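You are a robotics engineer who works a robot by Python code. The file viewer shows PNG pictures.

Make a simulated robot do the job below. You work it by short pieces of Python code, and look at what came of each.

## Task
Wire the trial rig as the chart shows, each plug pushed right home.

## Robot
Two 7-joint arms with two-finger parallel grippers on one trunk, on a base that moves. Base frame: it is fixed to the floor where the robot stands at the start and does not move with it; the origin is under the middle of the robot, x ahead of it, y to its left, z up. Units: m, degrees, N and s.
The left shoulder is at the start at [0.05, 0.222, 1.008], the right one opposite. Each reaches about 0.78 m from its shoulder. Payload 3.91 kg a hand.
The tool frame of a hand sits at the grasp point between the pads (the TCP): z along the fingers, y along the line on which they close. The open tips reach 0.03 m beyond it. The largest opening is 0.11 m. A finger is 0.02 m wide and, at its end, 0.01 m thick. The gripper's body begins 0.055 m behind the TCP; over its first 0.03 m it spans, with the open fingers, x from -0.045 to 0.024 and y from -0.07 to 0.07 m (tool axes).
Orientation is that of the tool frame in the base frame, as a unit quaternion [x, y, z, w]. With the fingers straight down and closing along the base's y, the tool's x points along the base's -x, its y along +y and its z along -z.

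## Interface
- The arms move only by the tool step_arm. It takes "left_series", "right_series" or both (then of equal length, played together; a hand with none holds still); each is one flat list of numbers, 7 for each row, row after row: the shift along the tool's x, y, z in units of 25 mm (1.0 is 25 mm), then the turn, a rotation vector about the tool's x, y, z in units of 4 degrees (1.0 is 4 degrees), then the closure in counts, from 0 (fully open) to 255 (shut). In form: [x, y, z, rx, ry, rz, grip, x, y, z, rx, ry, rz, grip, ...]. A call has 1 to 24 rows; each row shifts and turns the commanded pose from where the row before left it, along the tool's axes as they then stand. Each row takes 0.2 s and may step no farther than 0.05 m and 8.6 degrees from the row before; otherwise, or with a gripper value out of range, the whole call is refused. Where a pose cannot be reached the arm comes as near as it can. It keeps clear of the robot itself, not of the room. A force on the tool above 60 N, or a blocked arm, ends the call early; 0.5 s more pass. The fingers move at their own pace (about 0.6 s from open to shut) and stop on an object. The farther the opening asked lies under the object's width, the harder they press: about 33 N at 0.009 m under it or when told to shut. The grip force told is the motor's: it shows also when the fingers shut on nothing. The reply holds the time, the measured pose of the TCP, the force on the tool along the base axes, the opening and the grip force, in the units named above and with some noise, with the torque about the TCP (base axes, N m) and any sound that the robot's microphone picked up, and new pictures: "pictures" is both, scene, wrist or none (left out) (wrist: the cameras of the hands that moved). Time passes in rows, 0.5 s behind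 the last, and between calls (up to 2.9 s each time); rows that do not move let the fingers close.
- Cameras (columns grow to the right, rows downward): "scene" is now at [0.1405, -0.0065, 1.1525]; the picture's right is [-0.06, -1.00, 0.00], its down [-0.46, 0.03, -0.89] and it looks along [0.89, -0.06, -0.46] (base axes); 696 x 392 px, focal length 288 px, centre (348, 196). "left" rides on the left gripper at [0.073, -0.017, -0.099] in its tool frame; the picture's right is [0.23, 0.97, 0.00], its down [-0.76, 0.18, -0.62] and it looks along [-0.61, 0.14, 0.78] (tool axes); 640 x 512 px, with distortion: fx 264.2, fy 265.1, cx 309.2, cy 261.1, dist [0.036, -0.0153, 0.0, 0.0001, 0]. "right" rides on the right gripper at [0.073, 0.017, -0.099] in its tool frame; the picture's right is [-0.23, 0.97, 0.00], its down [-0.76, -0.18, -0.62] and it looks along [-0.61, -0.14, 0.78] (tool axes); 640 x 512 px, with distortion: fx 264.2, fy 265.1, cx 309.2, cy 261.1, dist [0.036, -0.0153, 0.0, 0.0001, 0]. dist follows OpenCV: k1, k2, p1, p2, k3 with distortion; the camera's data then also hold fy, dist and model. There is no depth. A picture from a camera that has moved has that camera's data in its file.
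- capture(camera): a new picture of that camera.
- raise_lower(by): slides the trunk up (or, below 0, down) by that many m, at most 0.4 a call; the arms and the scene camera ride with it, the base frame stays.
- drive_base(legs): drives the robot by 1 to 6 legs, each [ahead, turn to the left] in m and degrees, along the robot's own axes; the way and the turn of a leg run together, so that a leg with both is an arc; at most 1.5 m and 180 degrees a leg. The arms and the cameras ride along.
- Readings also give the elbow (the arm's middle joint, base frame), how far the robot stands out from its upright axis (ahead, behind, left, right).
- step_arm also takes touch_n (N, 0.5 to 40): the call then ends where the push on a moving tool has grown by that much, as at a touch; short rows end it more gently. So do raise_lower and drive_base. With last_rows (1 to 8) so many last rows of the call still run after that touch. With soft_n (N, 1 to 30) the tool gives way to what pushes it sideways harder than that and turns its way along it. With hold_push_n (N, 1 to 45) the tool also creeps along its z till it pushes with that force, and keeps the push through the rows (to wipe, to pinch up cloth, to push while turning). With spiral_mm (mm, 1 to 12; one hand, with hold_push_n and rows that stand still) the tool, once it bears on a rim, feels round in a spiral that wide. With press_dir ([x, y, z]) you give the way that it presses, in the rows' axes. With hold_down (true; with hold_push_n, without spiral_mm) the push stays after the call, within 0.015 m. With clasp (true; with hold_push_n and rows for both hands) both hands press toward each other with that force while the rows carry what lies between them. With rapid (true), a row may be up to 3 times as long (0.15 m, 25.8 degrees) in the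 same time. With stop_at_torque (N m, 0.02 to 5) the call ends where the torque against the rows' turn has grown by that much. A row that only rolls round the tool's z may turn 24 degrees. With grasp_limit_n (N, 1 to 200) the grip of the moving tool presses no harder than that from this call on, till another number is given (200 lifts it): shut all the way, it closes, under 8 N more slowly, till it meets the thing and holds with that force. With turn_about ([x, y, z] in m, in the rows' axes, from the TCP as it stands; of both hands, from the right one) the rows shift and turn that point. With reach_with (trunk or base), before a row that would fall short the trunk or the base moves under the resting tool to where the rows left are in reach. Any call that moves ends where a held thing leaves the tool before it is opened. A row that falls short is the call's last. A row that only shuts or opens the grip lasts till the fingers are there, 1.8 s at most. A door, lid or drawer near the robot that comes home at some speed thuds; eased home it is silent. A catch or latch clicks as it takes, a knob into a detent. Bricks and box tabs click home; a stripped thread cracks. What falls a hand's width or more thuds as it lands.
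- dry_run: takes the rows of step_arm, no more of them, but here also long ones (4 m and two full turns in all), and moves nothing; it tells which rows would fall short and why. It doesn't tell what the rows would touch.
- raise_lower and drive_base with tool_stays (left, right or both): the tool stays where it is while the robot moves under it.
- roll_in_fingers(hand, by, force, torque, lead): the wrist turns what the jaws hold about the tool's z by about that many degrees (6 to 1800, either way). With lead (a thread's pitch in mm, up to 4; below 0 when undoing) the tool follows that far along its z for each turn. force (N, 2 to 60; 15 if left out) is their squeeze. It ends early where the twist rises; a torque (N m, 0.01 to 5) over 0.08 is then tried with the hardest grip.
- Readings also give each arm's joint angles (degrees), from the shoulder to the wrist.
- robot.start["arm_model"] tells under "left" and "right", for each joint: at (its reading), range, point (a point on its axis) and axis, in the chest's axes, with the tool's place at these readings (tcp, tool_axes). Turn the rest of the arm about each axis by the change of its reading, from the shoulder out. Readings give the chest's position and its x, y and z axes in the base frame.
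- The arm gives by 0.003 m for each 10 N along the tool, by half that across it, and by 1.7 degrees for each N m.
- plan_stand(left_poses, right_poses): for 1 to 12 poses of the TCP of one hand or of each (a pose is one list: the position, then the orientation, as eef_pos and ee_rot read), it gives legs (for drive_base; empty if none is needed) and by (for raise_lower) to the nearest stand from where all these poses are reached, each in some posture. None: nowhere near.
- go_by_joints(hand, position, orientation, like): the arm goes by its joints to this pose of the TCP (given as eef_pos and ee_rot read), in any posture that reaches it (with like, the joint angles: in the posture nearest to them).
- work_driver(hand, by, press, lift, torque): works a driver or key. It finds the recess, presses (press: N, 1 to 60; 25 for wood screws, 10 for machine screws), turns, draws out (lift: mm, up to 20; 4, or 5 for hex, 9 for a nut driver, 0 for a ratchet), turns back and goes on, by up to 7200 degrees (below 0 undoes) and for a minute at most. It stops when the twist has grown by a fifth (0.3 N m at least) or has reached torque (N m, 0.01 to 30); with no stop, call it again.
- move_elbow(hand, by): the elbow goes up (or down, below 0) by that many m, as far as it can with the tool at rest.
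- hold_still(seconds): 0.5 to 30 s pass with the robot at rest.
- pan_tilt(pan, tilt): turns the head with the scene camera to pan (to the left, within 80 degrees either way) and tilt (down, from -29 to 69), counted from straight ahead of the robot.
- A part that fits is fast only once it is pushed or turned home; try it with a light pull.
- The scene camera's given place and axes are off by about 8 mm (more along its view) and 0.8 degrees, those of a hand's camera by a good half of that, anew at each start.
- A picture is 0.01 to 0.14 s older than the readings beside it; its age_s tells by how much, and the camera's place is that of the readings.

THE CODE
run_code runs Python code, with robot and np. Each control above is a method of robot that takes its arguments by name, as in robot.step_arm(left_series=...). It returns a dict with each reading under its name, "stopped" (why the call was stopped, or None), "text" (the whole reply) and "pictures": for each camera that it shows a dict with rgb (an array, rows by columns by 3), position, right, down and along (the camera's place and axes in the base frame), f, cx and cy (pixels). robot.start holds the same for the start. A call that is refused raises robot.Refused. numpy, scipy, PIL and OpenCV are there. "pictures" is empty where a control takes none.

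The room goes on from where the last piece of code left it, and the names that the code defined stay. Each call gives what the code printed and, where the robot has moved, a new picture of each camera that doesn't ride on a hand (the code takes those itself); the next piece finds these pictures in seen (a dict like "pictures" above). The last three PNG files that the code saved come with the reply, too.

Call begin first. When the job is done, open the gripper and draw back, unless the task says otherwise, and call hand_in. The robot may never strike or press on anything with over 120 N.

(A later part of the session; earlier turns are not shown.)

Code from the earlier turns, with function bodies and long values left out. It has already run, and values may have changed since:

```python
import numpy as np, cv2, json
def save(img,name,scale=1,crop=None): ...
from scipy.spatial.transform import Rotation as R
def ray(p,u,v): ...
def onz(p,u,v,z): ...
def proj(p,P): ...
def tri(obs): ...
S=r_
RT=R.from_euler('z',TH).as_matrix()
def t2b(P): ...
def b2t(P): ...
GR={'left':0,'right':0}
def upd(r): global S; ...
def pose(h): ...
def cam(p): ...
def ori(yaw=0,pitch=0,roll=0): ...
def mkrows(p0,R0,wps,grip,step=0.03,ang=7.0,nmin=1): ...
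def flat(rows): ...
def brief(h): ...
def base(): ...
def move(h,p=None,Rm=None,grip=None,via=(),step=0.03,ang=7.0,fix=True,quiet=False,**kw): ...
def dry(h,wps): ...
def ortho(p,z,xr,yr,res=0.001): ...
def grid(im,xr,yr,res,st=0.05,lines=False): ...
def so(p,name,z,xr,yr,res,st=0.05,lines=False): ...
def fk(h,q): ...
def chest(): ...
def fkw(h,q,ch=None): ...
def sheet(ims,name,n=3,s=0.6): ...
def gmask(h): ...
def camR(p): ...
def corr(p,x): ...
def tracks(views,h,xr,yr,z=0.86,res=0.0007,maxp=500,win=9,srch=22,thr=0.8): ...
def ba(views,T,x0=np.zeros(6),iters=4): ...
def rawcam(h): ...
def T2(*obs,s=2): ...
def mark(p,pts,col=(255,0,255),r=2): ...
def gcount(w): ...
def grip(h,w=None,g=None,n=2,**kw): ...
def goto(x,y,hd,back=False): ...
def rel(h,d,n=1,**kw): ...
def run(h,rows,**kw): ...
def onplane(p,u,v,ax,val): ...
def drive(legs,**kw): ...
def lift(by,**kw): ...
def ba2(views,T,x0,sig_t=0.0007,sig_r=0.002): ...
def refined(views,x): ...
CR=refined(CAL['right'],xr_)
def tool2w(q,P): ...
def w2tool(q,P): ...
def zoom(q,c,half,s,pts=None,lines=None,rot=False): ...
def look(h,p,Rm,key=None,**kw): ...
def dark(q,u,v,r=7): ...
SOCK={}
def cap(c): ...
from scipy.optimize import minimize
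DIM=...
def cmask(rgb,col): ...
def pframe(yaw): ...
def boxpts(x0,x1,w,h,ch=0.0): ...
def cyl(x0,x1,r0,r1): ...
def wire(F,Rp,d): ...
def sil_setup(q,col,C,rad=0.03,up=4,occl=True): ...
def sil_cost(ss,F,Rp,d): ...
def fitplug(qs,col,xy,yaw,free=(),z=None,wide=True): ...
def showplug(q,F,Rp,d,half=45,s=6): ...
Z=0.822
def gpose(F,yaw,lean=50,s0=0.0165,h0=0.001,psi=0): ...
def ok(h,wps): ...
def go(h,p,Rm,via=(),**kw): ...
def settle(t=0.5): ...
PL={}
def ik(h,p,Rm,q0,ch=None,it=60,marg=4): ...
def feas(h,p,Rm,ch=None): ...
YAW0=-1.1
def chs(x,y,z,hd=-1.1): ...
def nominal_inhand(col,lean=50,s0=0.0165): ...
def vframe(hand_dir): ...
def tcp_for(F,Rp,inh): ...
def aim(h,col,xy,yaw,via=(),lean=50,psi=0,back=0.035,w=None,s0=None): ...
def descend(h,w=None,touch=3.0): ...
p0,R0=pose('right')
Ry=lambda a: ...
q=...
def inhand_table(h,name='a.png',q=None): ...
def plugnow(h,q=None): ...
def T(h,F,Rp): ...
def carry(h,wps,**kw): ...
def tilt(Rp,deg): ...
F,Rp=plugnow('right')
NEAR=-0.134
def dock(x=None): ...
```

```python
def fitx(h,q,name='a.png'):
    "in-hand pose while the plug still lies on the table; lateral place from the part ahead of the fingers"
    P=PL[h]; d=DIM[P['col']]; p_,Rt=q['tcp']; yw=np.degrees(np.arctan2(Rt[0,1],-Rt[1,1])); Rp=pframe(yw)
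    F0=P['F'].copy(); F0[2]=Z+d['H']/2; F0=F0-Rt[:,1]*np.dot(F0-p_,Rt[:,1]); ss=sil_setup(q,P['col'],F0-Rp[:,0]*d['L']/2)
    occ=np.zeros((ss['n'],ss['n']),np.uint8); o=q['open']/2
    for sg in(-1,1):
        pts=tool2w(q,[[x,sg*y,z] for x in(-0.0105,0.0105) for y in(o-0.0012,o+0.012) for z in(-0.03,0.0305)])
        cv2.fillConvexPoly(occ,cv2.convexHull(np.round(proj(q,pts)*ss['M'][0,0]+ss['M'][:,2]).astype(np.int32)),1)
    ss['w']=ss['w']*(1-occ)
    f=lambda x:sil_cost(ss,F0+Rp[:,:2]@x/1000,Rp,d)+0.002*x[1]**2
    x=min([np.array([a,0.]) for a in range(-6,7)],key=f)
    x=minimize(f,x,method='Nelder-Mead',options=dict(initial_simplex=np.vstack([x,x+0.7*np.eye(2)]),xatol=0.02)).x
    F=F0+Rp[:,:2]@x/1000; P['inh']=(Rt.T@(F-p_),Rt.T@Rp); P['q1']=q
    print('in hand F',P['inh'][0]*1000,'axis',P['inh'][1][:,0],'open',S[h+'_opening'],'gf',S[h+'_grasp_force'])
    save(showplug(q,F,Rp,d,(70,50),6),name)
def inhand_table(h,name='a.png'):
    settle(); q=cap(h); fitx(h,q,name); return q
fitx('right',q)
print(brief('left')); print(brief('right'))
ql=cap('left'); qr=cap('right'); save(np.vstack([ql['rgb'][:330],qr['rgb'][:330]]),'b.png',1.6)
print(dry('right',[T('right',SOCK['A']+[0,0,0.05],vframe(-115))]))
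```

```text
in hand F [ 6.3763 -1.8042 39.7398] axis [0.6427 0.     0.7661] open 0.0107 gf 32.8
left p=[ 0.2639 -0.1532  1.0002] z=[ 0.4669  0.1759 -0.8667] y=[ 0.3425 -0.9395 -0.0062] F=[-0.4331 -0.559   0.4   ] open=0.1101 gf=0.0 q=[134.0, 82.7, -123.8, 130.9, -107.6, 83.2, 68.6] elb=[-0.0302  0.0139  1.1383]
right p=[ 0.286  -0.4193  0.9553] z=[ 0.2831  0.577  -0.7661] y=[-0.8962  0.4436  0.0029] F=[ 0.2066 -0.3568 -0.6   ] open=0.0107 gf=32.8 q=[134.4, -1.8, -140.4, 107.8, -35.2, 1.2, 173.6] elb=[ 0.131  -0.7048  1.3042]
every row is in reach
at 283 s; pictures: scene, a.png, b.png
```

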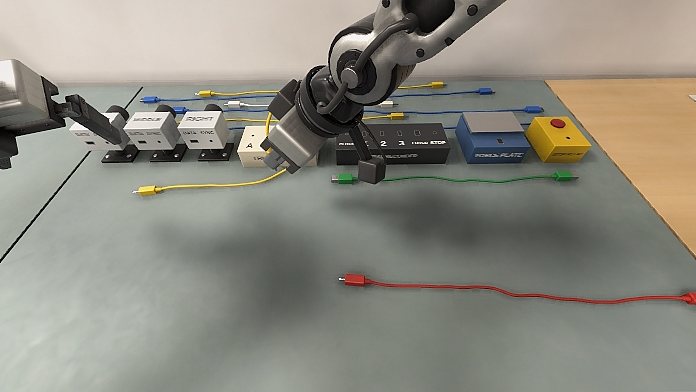

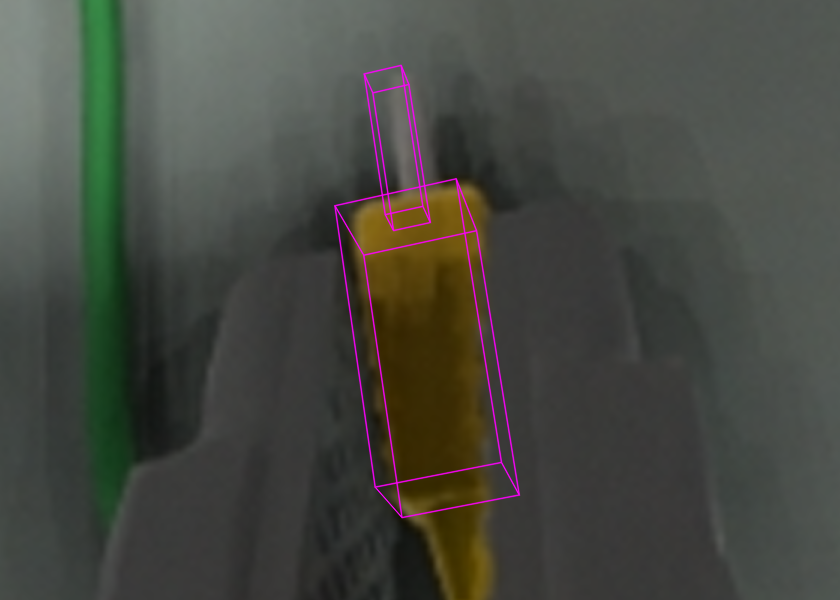

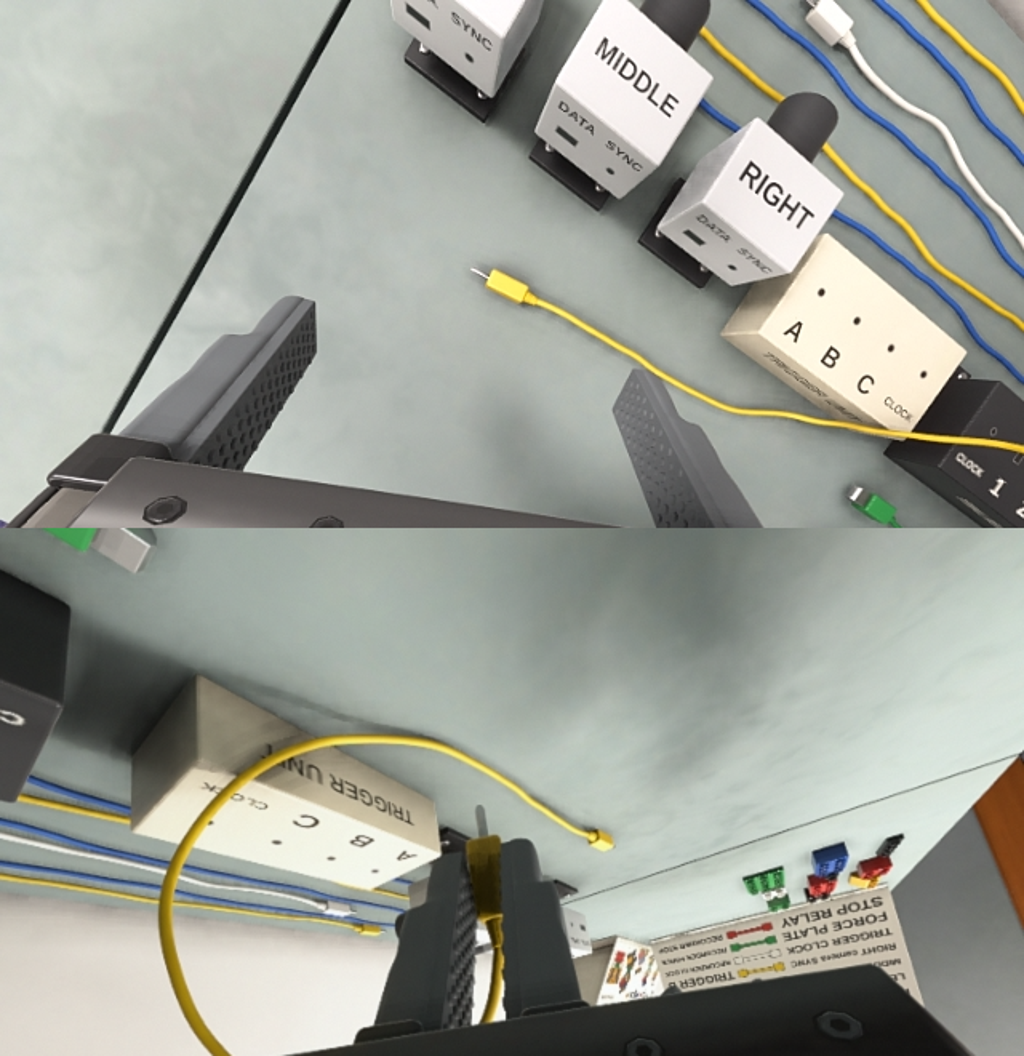

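```python
PL['right']['inh'][0][1]=-0.0005
FAR=-0.266
dock(FAR)
carry('right',[([0.17,-0.55,0.93],vframe(-90)),([0.17,-0.68,0.90],tilt(pframe(-95),45)),([0.14,-0.76,0.87],tilt(pframe(-105),15))])
ql=cap('left'); qr=cap('right'); save(np.vstack([ql['rgb'][:330],qr['rgb'][:330]]),'b.png',1.3)
```

```text
base [-0.2652 -0.4955] -1.2 1.1101 dt 1.5 []
right p=[ 0.1479 -0.7307  0.899 ] z=[-0.1485 -0.5583 -0.8162] y=[-0.966   0.2585 -0.0011] F=[ 0.9269  0.4805 -0.7   ] open=0.0107 gf=33.0 q=[113.9, 22.8, -133.5, 99.2, -78.1, 89.6, 167.9] elb=[ 0.0374 -0.8259  1.2124]
at 288 s; pictures: scene, b.png
```

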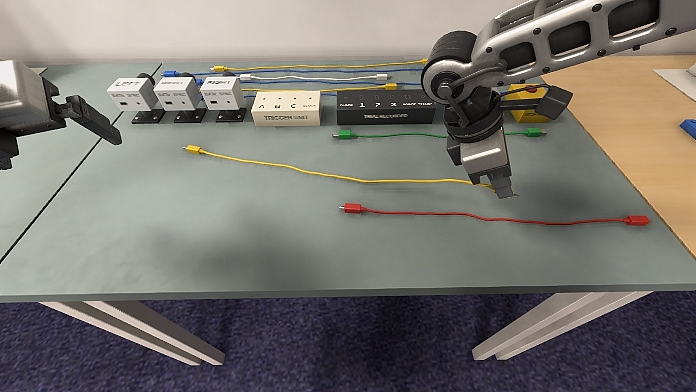

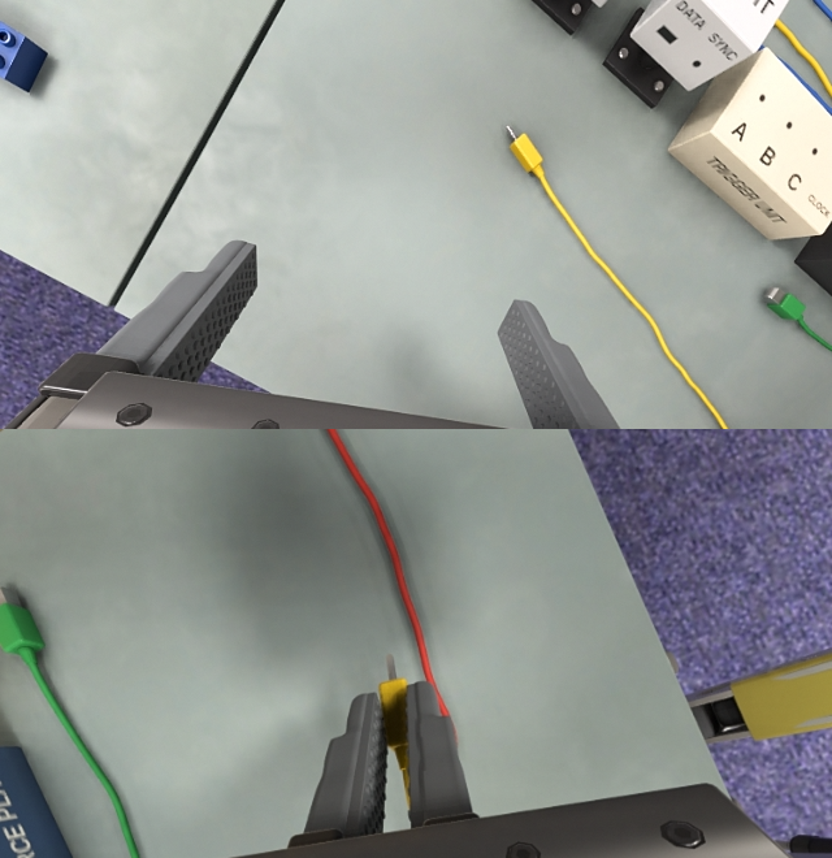

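```python
def pick_px(q,col,u,v,u2,v2,s=1.0):
    "body centre pixel and a pixel toward the nose -> xy, yaw"
    z=Z+DIM[col]['H']/2; a=onz(q,u/s,v/s,z); b=onz(q,u2/s,v2/s,z); return a[:2],np.degrees(np.arctan2(b[1]-a[1],b[0]-a[0]))
xy,yw=pick_px(ql,'yellow',527,153,508,126,1.3); F,yw,_=fitplug(ql,'yellow',xy,yw); print(F,yw)
xy=(F-pframe(yw)[:,0]*0.013)[:2]
q=aim('left','yellow',xy,yw,via=[([0.24,-0.23,0.95],ori(235,-40))])
```

```text
[ 0.3188 -0.1868  0.8275] 70.88084521518049
plug [ 0.3179 -0.1868  0.8275] 73.0
left p=[ 0.2995 -0.2443  0.8706] z=[ 0.2516  0.7208 -0.6458] y=[ 0.9442 -0.3293  0.0004] F=[-0.1458 -0.2806  1.1   ] open=0.0254 gf=0.0 q=[95.6, 19.7, -123.4, 74.9, -115.8, 92.6, 131.6] elb=[ 0.077  -0.1959  1.1292]
at 291 s; pictures: scene, a.png
```

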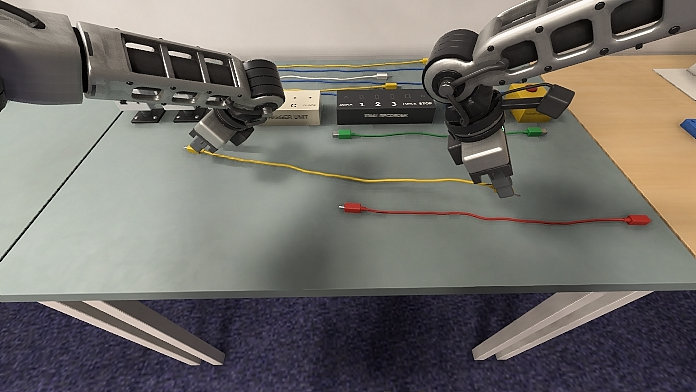

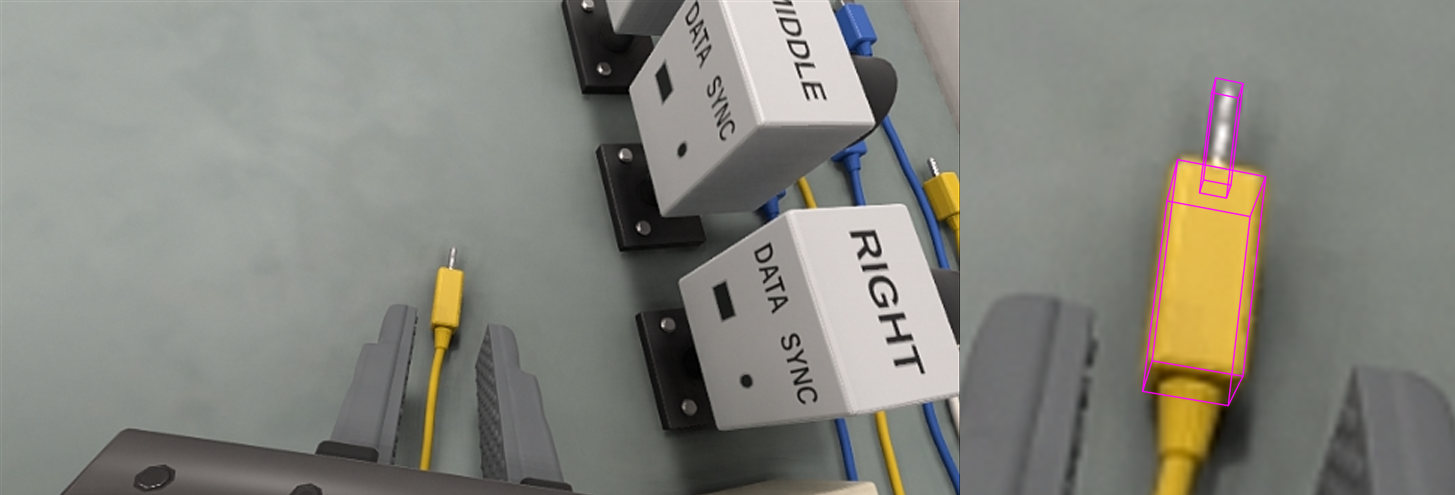

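```python
for c_ in ('yellow','white'): DIM[c_].update(W=.012,H=.012,L=.026)
DIM['red'].update(W=.013,H=.013)
if descend('left',w=0.023):
    grip('left',0.0,n=3); q=inhand_table('left'); print(brief('left'))
```

```text
!! stopped in row 11 (left hand): the force on the tool changed by as much as was asked; the commanded pose now lies on the row's line, as far along as the tool got []
table at [ 1.3144  1.6712 -2.5227] [-0.2088  0.2154  0.5   ]
now [ 0.5897  0.5511 -2.6227] [-0.0936 -0.1046  0.19  ]
in hand F [ 5.8954  0.5398 37.1484] axis [ 0.6452 -0.      0.764 ] open 0.0106 gf 33.3
left p=[ 0.3089 -0.2176  0.8459] z=[ 0.2321  0.7272 -0.6459] y=[ 0.9546 -0.2977  0.0079] F=[-0.9291 -0.6219 -1.3   ] open=0.0106 gf=33.3 q=[92.4, 21.1, -124.2, 70.4, -117.6, 89.1, 130.9] elb=[ 0.0741 -0.1896  1.1109]
at 300 s; pictures: scene, a.png
```

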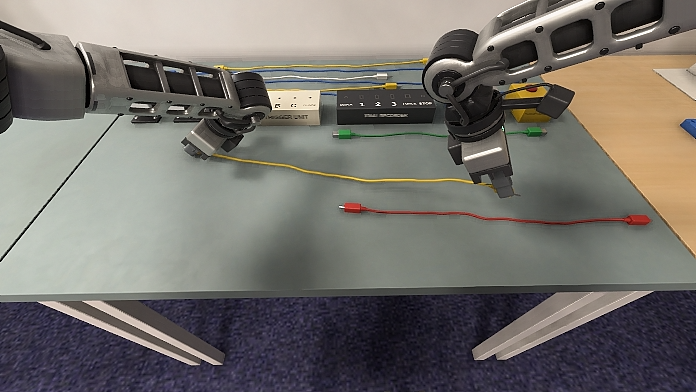

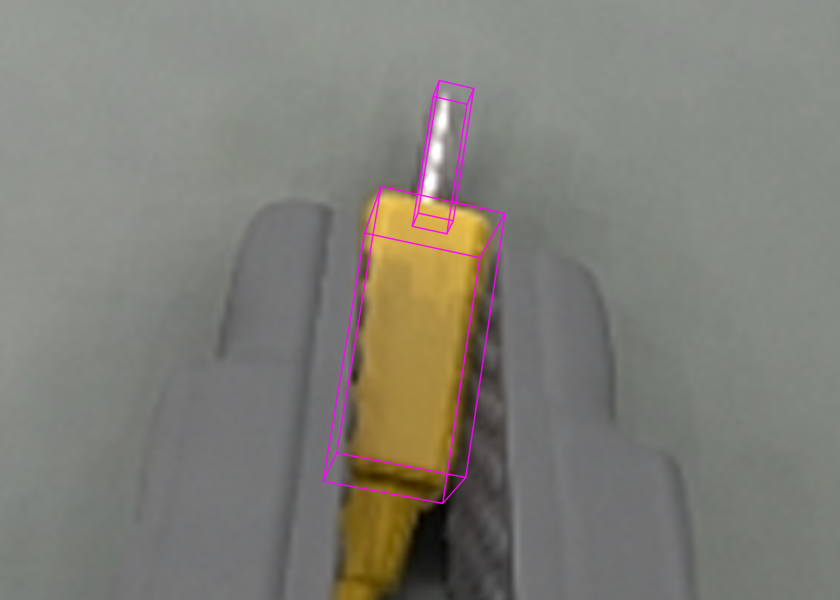

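```python
F,Rp=plugnow('left')
carry('left',[(F+[0,0,0.03],Rp)],quiet=True)
carry('right',[([0.22,-0.66,0.86],tilt(pframe(-60),10)),([0.28,-0.60,0.86],tilt(pframe(-30),10))])
RH=pframe(YAW0)
def hover(h,k,Rp,gap=0.012): 
    return SOCK[k]-Rp[:,0]*(DIM[PL[h]['col']]['N']+gap),Rp
carry('left',[([0.35,-0.17,0.875],pframe(20)),hover('left','MS',RH)],fix=True)
def sockview(h,k,Rp,name='a.png',q=None,half=(70,55)):
    if q is None: settle(); q=cap(h)
    F,Rq=plugnow(h,q); d=DIM[PL[h]['col']]; t=np.linspace(0,2*np.pi,17)
    ring=SOCK[k]+np.outer(np.cos(t),Rp[:,1])*0.004+np.outer(np.sin(t),Rp[:,2])*0.004
    a=zoom(q,proj(q,F+Rq[:,0]*d['N']),half,5); b=zoom(q,proj(q,F+Rq[:,0]*d['N']),half,5,lines=wire(F,Rq,d)+[ring])
    save(np.hstack([a,b]),name); return q
q=sockview('left','MS',RH)
```

```text
right p=[ 0.2533 -0.583   0.8857] z=[ 0.5586 -0.3243 -0.7634] y=[-0.4975 -0.8674  0.0045] F=[ 0.2177  0.3502 -0.9   ] open=0.0107 gf=33.1 q=[108.8, 6.6, -128.9, 95.0, -111.9, 71.2, 124.0] elb=[ 0.0671 -0.7455  1.1951]
left p=[ 0.351  -0.1629  0.892 ] z=[ 0.7631 -0.0172 -0.646 ] y=[-0.017  -0.9998  0.0066] F=[-0.422   0.1481 -0.2   ] open=0.0106 gf=32.8 q=[98.0, 57.1, -119.9, 89.6, -133.9, 30.7, 65.6] elb=[-0.0298 -0.0342  1.1265]
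at 308 s; pictures: scene, a.png
```

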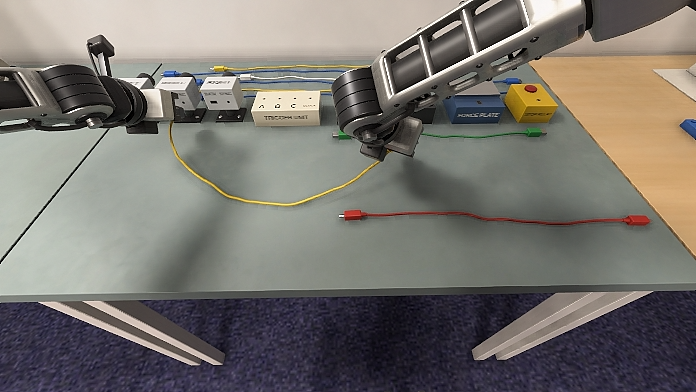

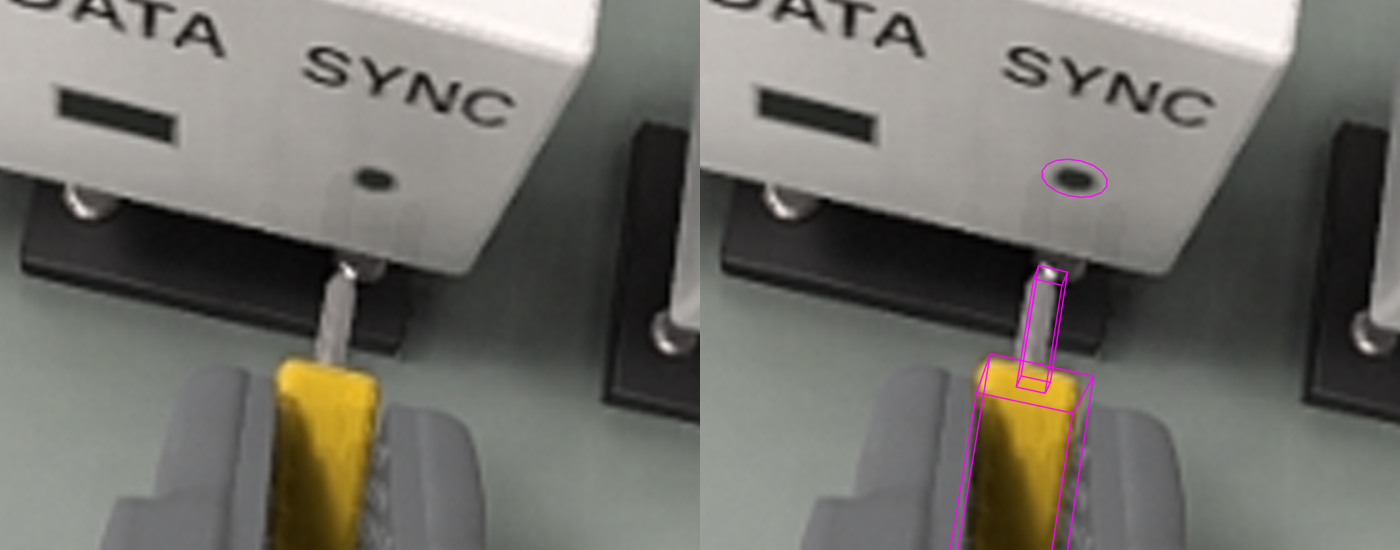

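```python
PL['left']['inh'][0][1]=0.0
def servo(h,k,Rp,gap=0.003,q=None,uv=None,r=7,do=True):
    "shift so that the nose is on the socket's axis, gap in front of the face, judged in one picture of the hand's own camera"
    if q is None: settle(); q=cap(h)
    if uv is None: uv=dark(q,*proj(q,SOCK[k]),r)
    o,d=ray(q,*uv); a=Rp[:,0]; Hh=o+d*np.dot(SOCK[k]-o,a)/np.dot(d,a)
    F,Rq=plugnow(h,q); tip=F+Rq[:,0]*DIM[PL[h]['col']]['N']
    e=Hh-a*gap-tip; ang=np.degrees(R.from_matrix(Rp.T@Rq).as_rotvec())
    print('hole-map',(Hh-SOCK[k])@Rp*1000,' shift(axis,side,up)',e@Rp*1000,' tilt',ang.round(1))
    if do: rel(h,e,n=max(2,int(np.linalg.norm(e)/0.004)+1),touch_n=4)
    return e
def depth(h,k,Rp):
    F,Rq=plugnow(h); tip=F+Rq[:,0]*DIM[PL[h]['col']]['N']; v=(tip-SOCK[k])@Rp*1000
    f=np.array(S.get(h+'_mean force',S[h+'_wrist_force']))@RT@Rp
    print('tip rel socket',v.round(1),'force',f.round(1),'M',(np.array(S[h+'_moment'])@RT@Rp).round(2),'open',S[h+'_opening']); return v[0]/1000
servo('left','MS',RH,0.003,q=q)
q=sockview('left','MS',RH); e=servo('left','MS',RH,0.003,q=q,do=False); depth('left','MS',RH)
```

```text
hole-map [ 0.     -0.0467 -0.2857]  shift(axis,side,up) [ 9.261  -1.4587  1.0554]  tilt [0.2 0.  0.2]
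hole-map [-0.     -0.2938 -1.5057]  shift(axis,side,up) [ 0.5464 -0.9826 -4.3224]  tilt [0.2 0.1 0.2]
tip rel socket [-3.1  0.9  0.8] force [ 0.   0.1 -0.2] M [-0.01 -0.    0.  ] open 0.0106
at 310 s; pictures: scene, a.png
```

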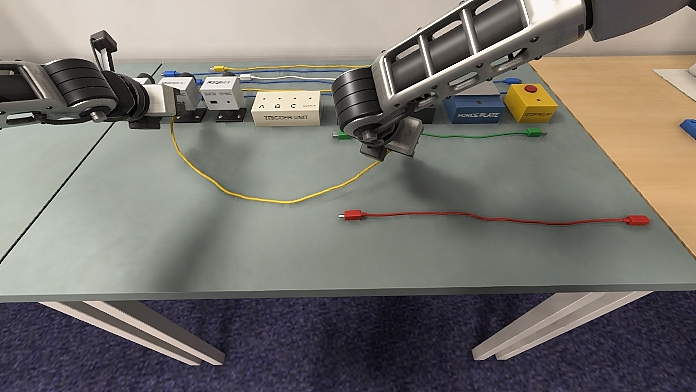

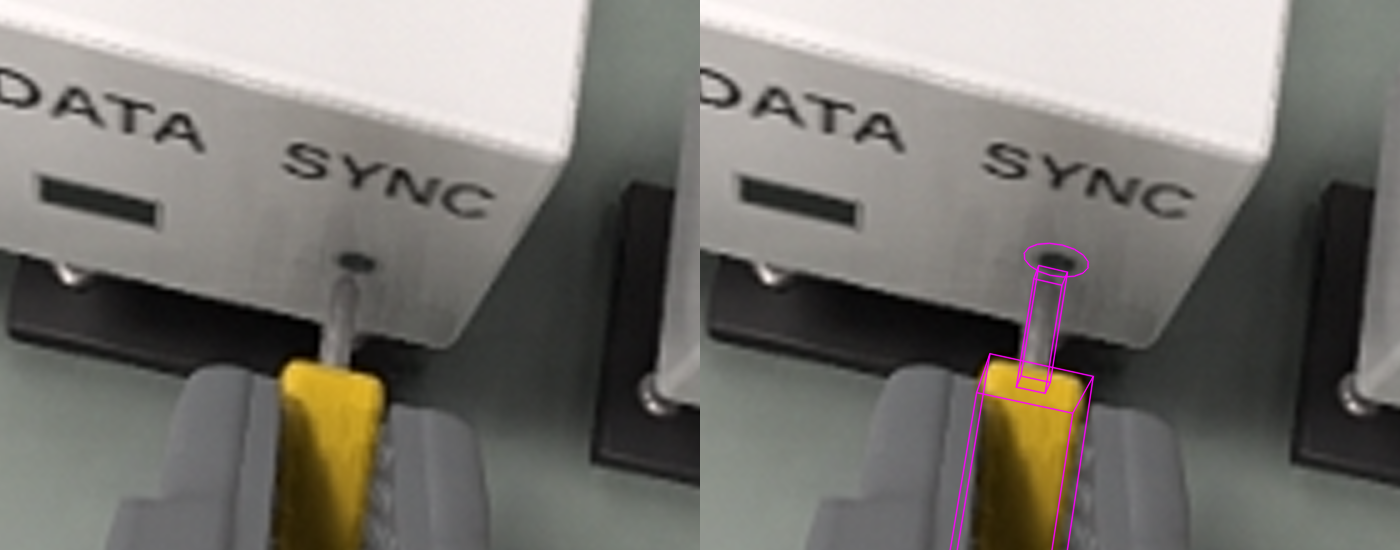

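```python
def feel(h,k,Rp,dist,f=3.0,st=0.0007):
    r=rel(h,Rp[:,0]*dist,n=max(2,int(round(dist/st))),touch_n=f); depth(h,k,Rp); return r
rel('left',RH@[0,-0.0006,-0.001]); depth('left','MS',RH)
feel('left','MS',RH,0.008)
q=sockview('left','MS',RH); depth('left','MS',RH); F,Rq=plugnow('left',q); print('by camera pose',(F+Rq[:,0]*0.014-SOCK['MS'])@RH*1000)
```

```text
tip rel socket [-2.2 -0.9 -0.7] force [-0.3 -0.3 -0.2] M [ 0.03  0.03 -0.01] open 0.0106
  !! stopped in row 8 (left hand): the force on the tool changed by as much as was asked; the commanded pose now lies on the row's line, as far along as the tool got []
tip rel socket [ 0.1  0.6 -0. ] force [-0.4  0.7  0.2] M [-0.01 -0.04  0.01] open 0.0106
tip rel socket [ 0.1  0.8 -0.1] force [-0.2 -0.   0.1] M [ 0.01 -0.05 -0.03] open 0.0106
by camera pose [0.0646 0.1014 0.2256]
at 313 s; pictures: scene, a.png
```

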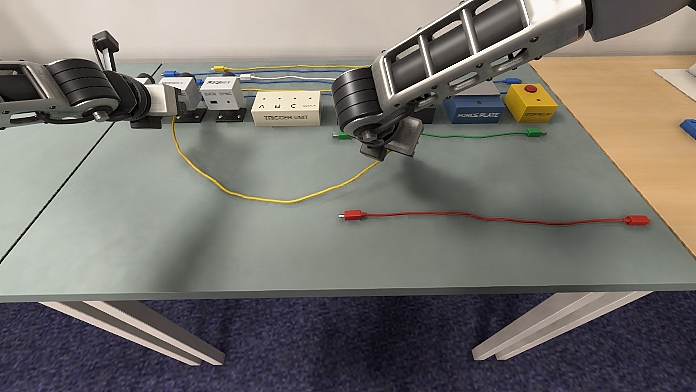

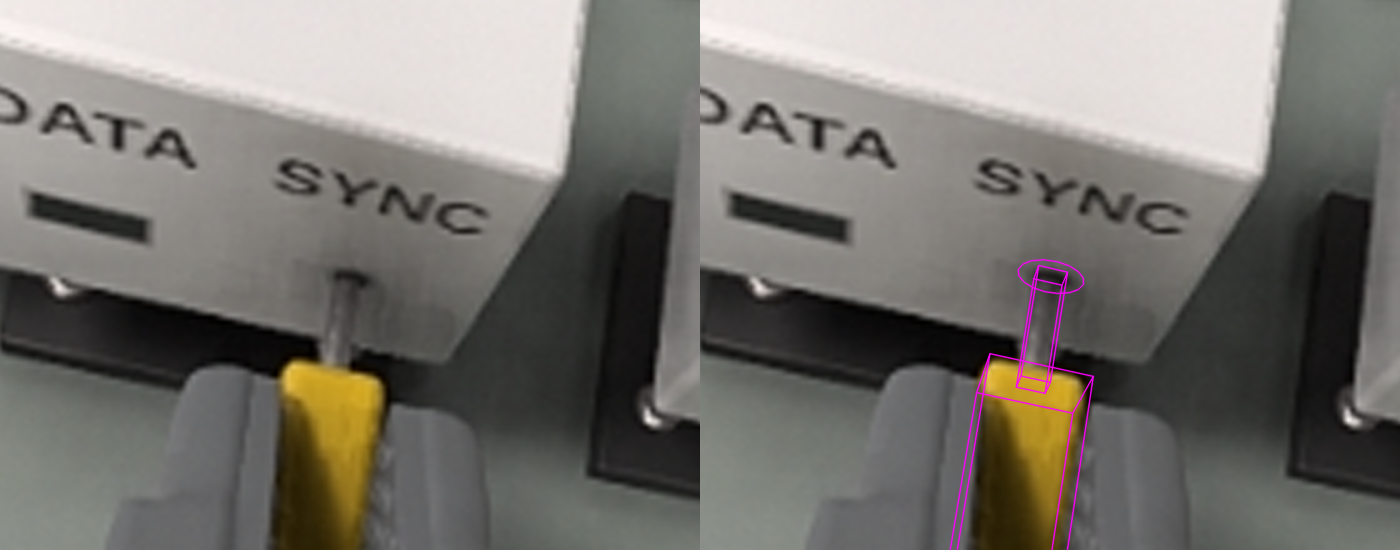

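```python
def push(h,k,Rp,f=18,spiral=3,n=4):
    a=PL[h]['inh'][1][:,0]; kw=dict(spiral_mm=spiral) if spiral else {}
    r=run(h,[[0,0,0,0,0,0,GR[h]]]*n,hold_push_n=f,press_dir=[float(x) for x in a],**kw)
    if r['stopped']: print(r['stopped'])
    depth(h,k,Rp); return r
r=push('left','MS',RH)
q=sockview('left','MS',RH); depth('left','MS',RH)
```

```text
!! stopped in row 4 (left hand): it sank and bears again, or is held from two sides; the commanded pose is now the measured one ['the left tool went since the first touch: [0.0096, 0.0094, 0.0028]', 'heard: snap']
stopped in row 4 (left hand): it sank and bears again, or is held from two sides; the commanded pose is now the measured one
tip rel socket [13.4 -1.8  1.7] force [-7.2 -0.4  1.9] M [ 0.02 -0.05  0.03] open 0.0106
tip rel socket [13.3 -1.7  1.7] force [-4.2  0.   1.9] M [ 0.01 -0.06 -0.04] open 0.0106
at 318 s; pictures: scene, a.png
```

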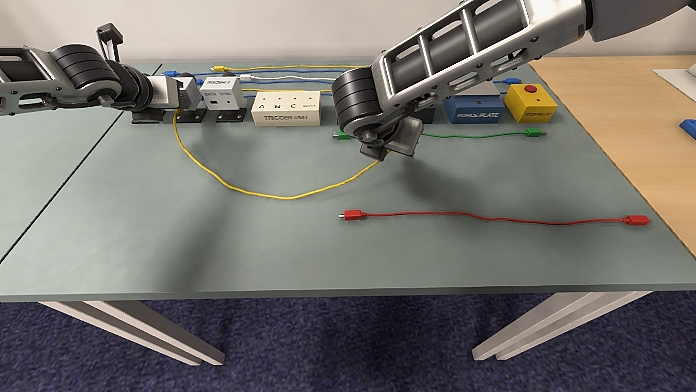

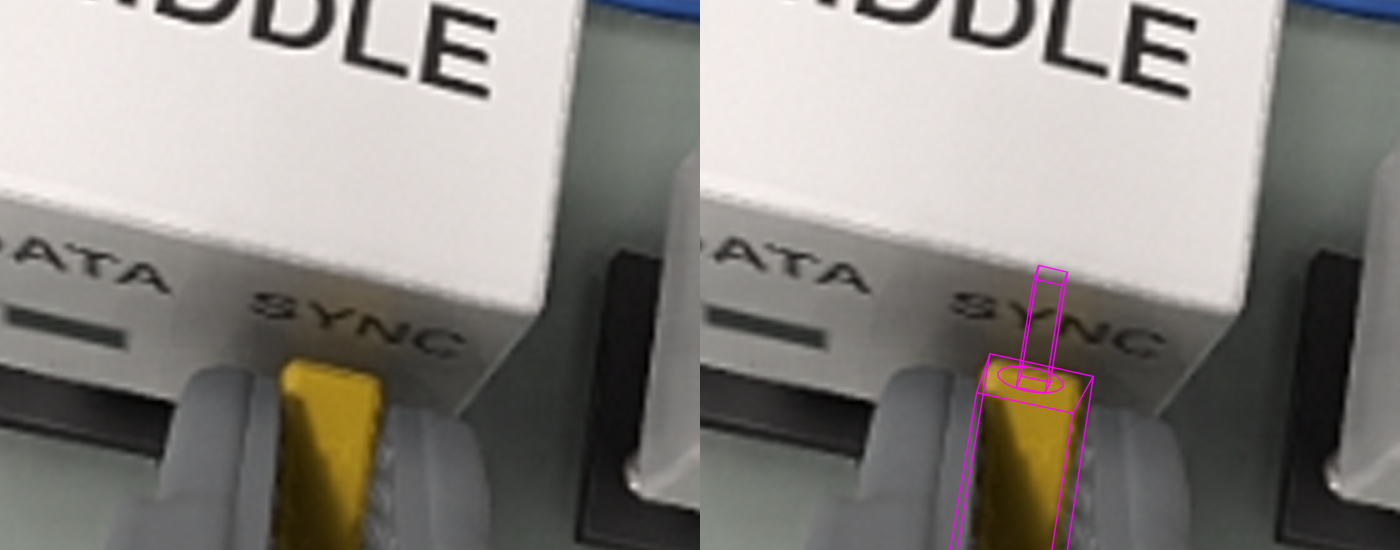

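```python
r=rel('left',-RH[:,0]*0.003,n=6,touch_n=6); settle(); depth('left','MS',RH)
r=push('left','MS',RH,f=20,spiral=0,n=8); print(S['left_mean force']); settle(); depth('left','MS',RH)
```

```text
tip rel socket [13.3 -1.7  1.8] force [5.3 0.2 1.5] M [-0.01 -0.22 -0.01] open 0.0106
tip rel socket [13.5 -1.6  1.2] force [-17.1  -1.2   5.4] M [ 0.02  0.11 -0.03] open 0.0106
[-11.28, -12.87, 5.44]
tip rel socket [13.5 -1.6  1.2] force [-19.3  -1.4   5.4] M [-0.08  0.12 -0.04] open 0.0106
at 322 s; pictures: scene
```

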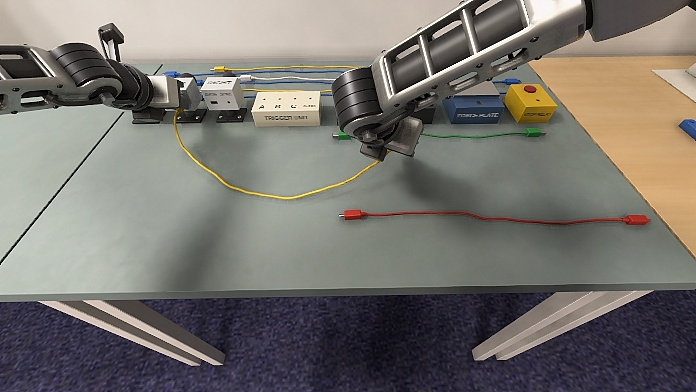

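```python
def relax(h,tol=2.0):
    for i in range(3):
        if h+'_mean force' not in S: settle()
        Rt=pose(h)[1]; f=np.array(S[h+'_mean force'])@RT
        if np.linalg.norm(f)<tol: break
        rel(h,Rt@((Rt.T@f)*np.array([0.15,0.15,0.27])/1000*0.85),n=2); settle()
    print('relaxed',(np.array(S[h+'_mean force'])@RT).round(1))
def release(h,extra=0.005,back=0.035):
    relax(h); d=DIM[PL[h]['col']]
    grip(h,d['W']+extra,n=4); settle(); print('open',S[h+'_opening'],(np.array(S[h+'_mean force'])@RT).round(1))
    r=rel(h,-pose(h)[1][:,2]*back,n=7,touch_n=5); settle()
    return cap(h)
q=release('left')
save(zoom(q,(310,180),(130,110),4),'a.png')
```

```text
relaxed [-2.9 -0.7 -0.6]
open 0.0171 [-0.  -0.1  0. ]
at 329 s; pictures: scene, a.png
```

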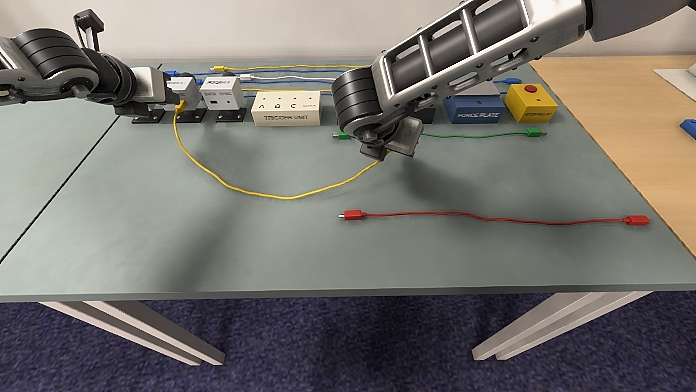

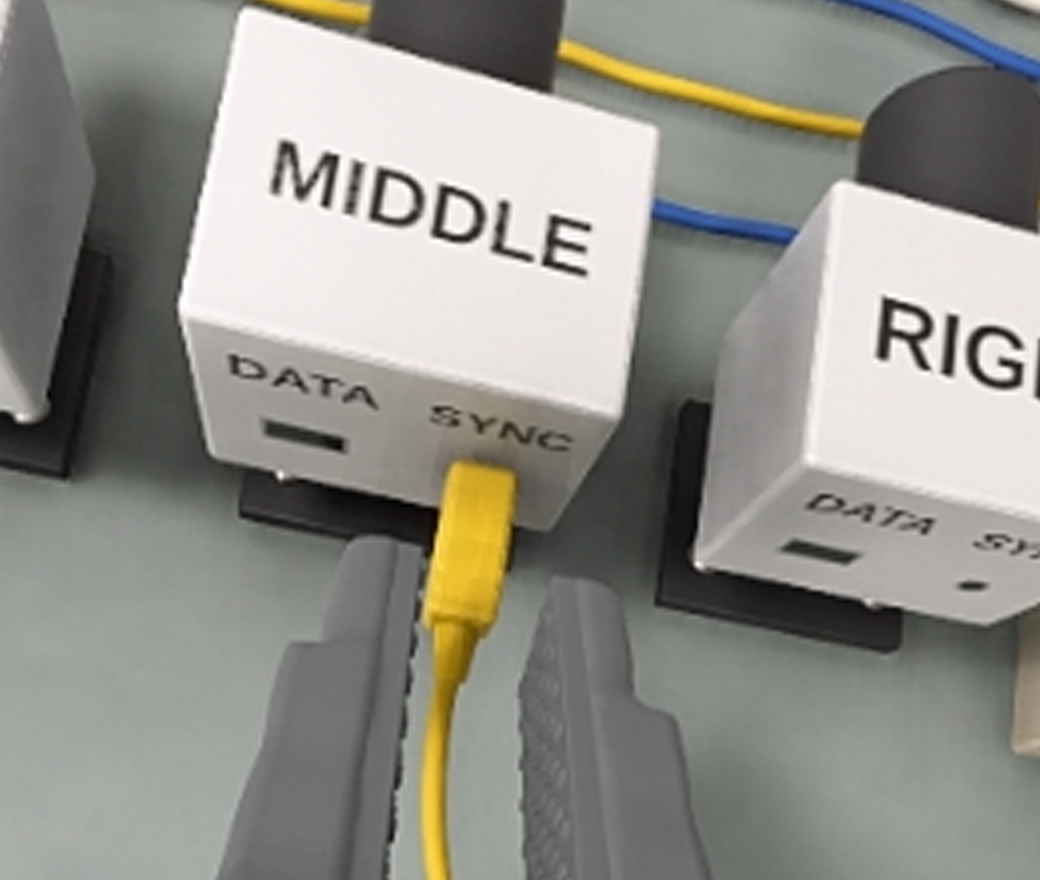

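```python
DONE=['MS']
grip('left',0.11,n=1)
go('left',[0.22,-0.08,1.02],ori(200,-20),fix=False,quiet=True)
def dock(x=None,**kw):
    x=NEAR if x is None else x; d=x-base()[0][0]
    if d>0.04: drive([[d-0.02,0]],**kw); d=x-base()[0][0]
    if abs(d)>0.005: drive([[d,0]],**kw)
dock(tool_stays='right'); print(brief('right'))
RV=vframe(-110)
carry('right',[([0.32,-0.52,0.88],tilt(pframe(-45),35)),([0.36,-0.42,0.91],tilt(pframe(-80),70)),([0.41,-0.35,0.91],RV),hover('right','A',RV)],fix=True)
q=sockview('right','A',RV); servo('right','A',RV,0.012,q=q,do=False); depth('right','A',RV)
```

```text
base [-0.1532 -0.5012] -0.6 1.1124 dt 2.8 []
base [-0.1374 -0.4966] -0.6 1.1132 dt 1.2 []
right p=[ 0.2556 -0.5815  0.8867] z=[ 0.5613 -0.3215 -0.7626] y=[-0.4961 -0.8683  0.0008] F=[-0.8506 -0.1281  0.1   ] open=0.0107 gf=32.9 q=[112.4, 5.7, -126.5, 121.7, -113.1, 82.4, 147.5] elb=[ 0.1905 -0.7361  1.2143]
right p=[ 0.429  -0.349   0.9219] z=[ 0.2285  0.598  -0.7682] y=[-0.9343  0.3565 -0.0004] F=[-0.0807 -0.6352 -1.2   ] open=0.0107 gf=32.8 q=[88.3, -3.5, -97.6, 53.5, -74.9, 44.4, 161.3] elb=[ 0.2104 -0.6868  1.1009]
hole-map [ 0.     -0.8013  0.4669]  shift(axis,side,up) [-0.2566  0.1145 -1.0839]  tilt [-0.2 -0.1  0.1]
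tip rel socket [-11.4   0.7   1.2] force [ 0.4 -0.5 -0. ] M [ 0.   -0.05 -0.01] open 0.0107
at 341 s; pictures: scene, a.png
```

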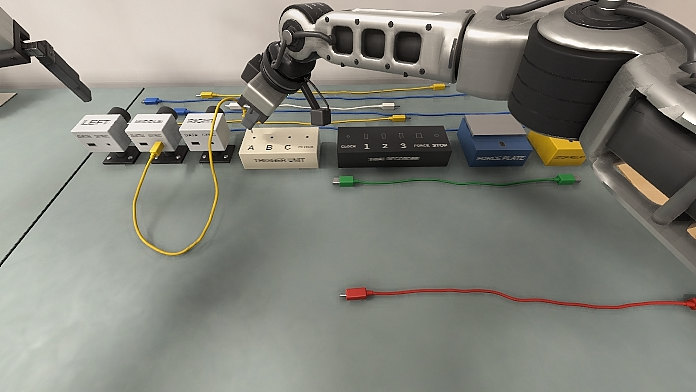

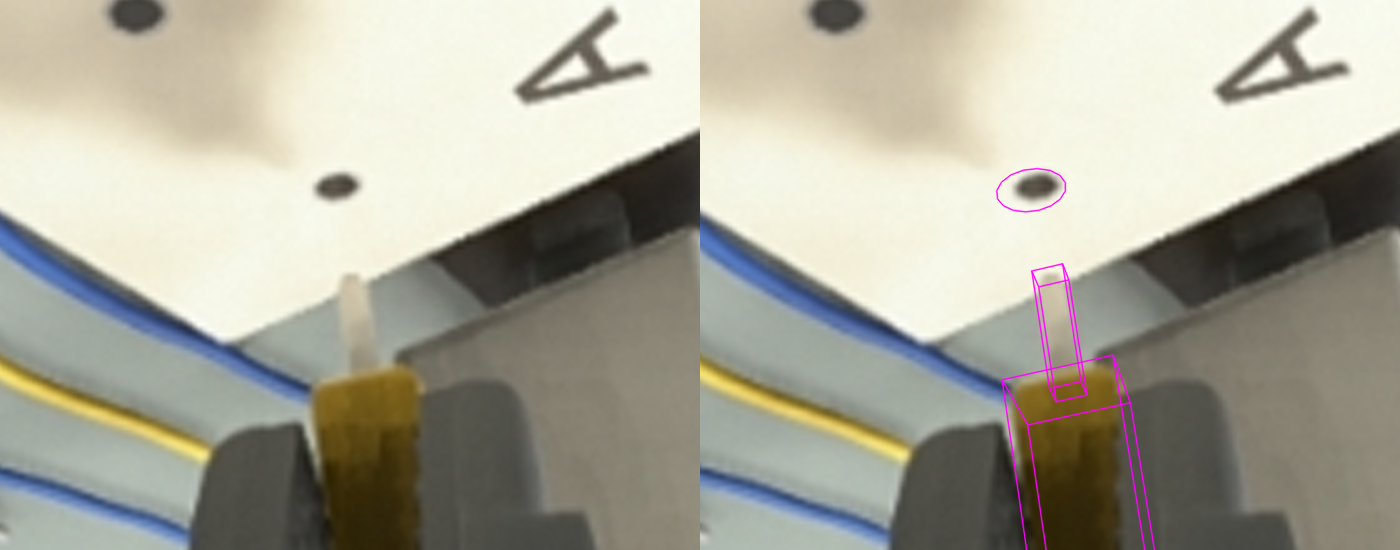

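```python
servo('right','A',RV,0.003,q=q); settle(); depth('right','A',RV)
r=push('right','A',RV,f=18,spiral=4)
q=sockview('right','A',RV); depth('right','A',RV)
```

```text
hole-map [ 0.     -0.8013  0.4669]  shift(axis,side,up) [ 8.7434  0.1145 -1.0839]  tilt [-0.2 -0.1  0.1]
tip rel socket [-1.4  2.2 -1.6] force [0.2 0.1 0.1] M [ 0.   -0.04  0.01] open 0.0107
  !! stopped in row 4 (right hand): it sank and bears again, or is held from two sides; the commanded pose is now the measured one ['the right tool went since the first touch: [0.0008, -0.0029, -0.0139]', 'heard: snap']
stopped in row 4 (right hand): it sank and bears again, or is held from two sides; the commanded pose is now the measured one
tip rel socket [14.5  0.5  1.4] force [-6.8 -0.9  1.8] M [-0.06 -0.04 -0.06] open 0.0107
tip rel socket [14.5  0.5  1.4] force [-2.  -1.8  2.3] M [-0.05 -0.06 -0.06] open 0.0107
at 348 s; pictures: scene, a.png
```

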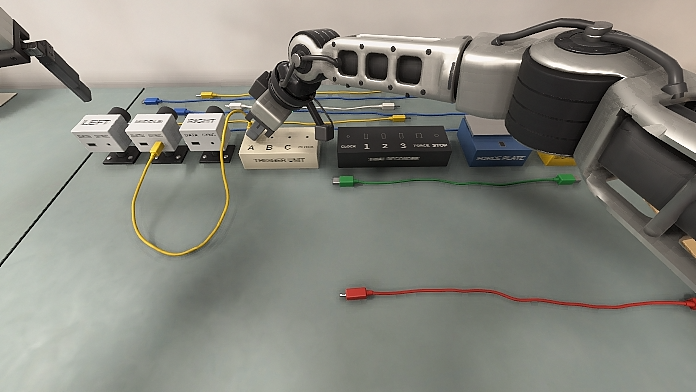

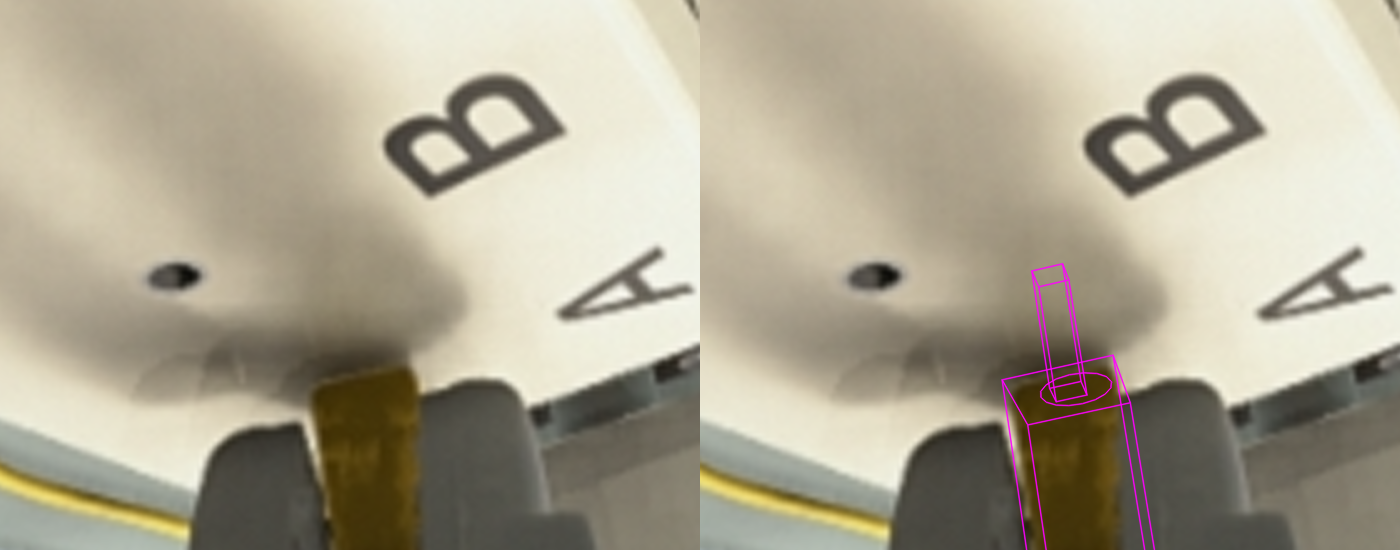

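```python
def finish(h,k,Rp,pull=0.0025,f=20):
    d0=depth(h,k,Rp)
    r=rel(h,-Rp[:,0]*pull,n=5,touch_n=7); settle(); print('pull:',end=' '); d1=depth(h,k,Rp)
    r=push(h,k,Rp,f=f,spiral=0,n=8); settle(); print('press:',end=' '); d2=depth(h,k,Rp)
    q=release(h); DONE.append(k); return q
q=finish('right','A',RV)
p_,R_=pose('right'); go('right',p_+[-0.02,-0.08,0.07],R_,fix=False)
q2=cap('right'); save(np.hstack([zoom(q,(310,180),(110,110),3),zoom(q2,(310,180),(110,110),3)]),'a.png')
```

```text
tip rel socket [14.5  0.5  1.4] force [-2.  -1.8  2.3] M [-0.05 -0.06 -0.06] open 0.0107
pull: tip rel socket [14.4  0.5  1.3] force [ 3.9 -2.4  0.5] M [-0.06 -0.1  -0.11] open 0.0107
tip rel socket [14.5  0.5  1. ] force [-14.8  -4.1   5. ] M [-0.12  0.1  -0.13] open 0.0107
press: tip rel socket [14.5  0.7  1. ] force [-19.4  -4.6   5.5] M [-0.15  0.15 -0.17] open 0.0107
relaxed [-0.8  2.3  5.9]
open 0.0167 [ 0.2  0.1 -0.2]
right p=[ 0.3978 -0.4548  0.9877] z=[ 0.229   0.6246 -0.7466] y=[-0.9349  0.3548  0.0101] F=[-0.2784  0.2873 -0.3   ] open=0.0167 gf=0.0 q=[96.8, 21.0, -96.6, 82.9, -74.5, 45.8, 167.7] elb=[ 0.1937 -0.8114  1.1435]
at 361 s; pictures: scene, a.png
```

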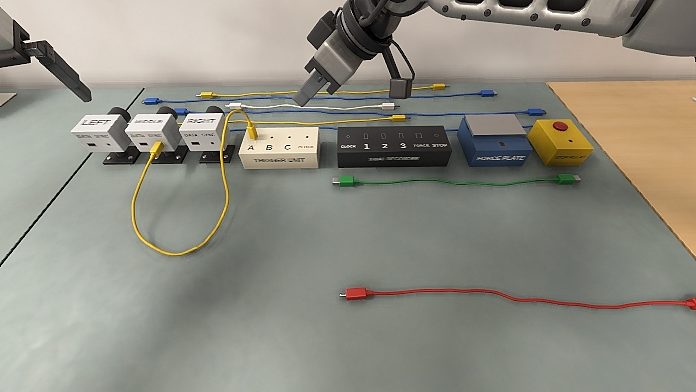

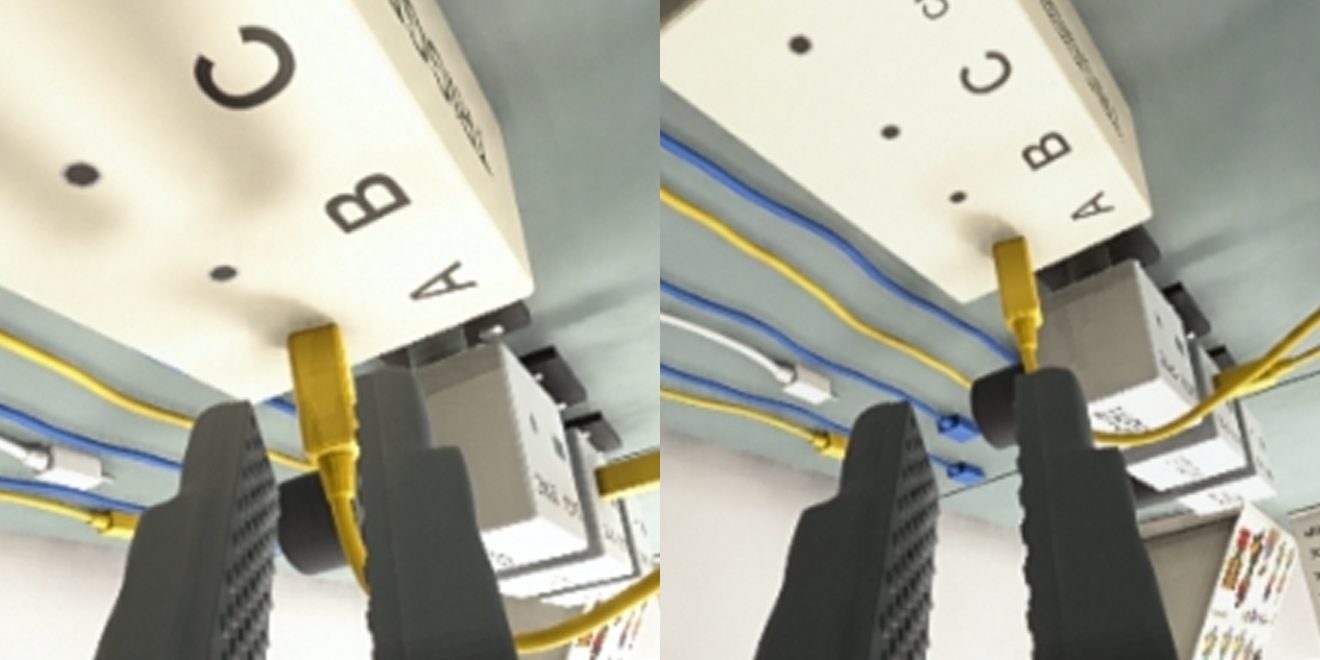

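```python
xr,yr=(0.45,0.70),(-1.02,-0.50)
a=grid(ortho(CR[6],Z+0.005,xr,yr,0.0004),xr,yr,0.0004,0.025)
xr,yr=(0.45,0.70),(-0.72,-0.20)
b=grid(ortho(CR[7],Z+0.005,xr,yr,0.0004),xr,yr,0.0004,0.025)
save(np.vstack([a,b]),'a.png')
```

```text
at 361 s; pictures: a.png
```

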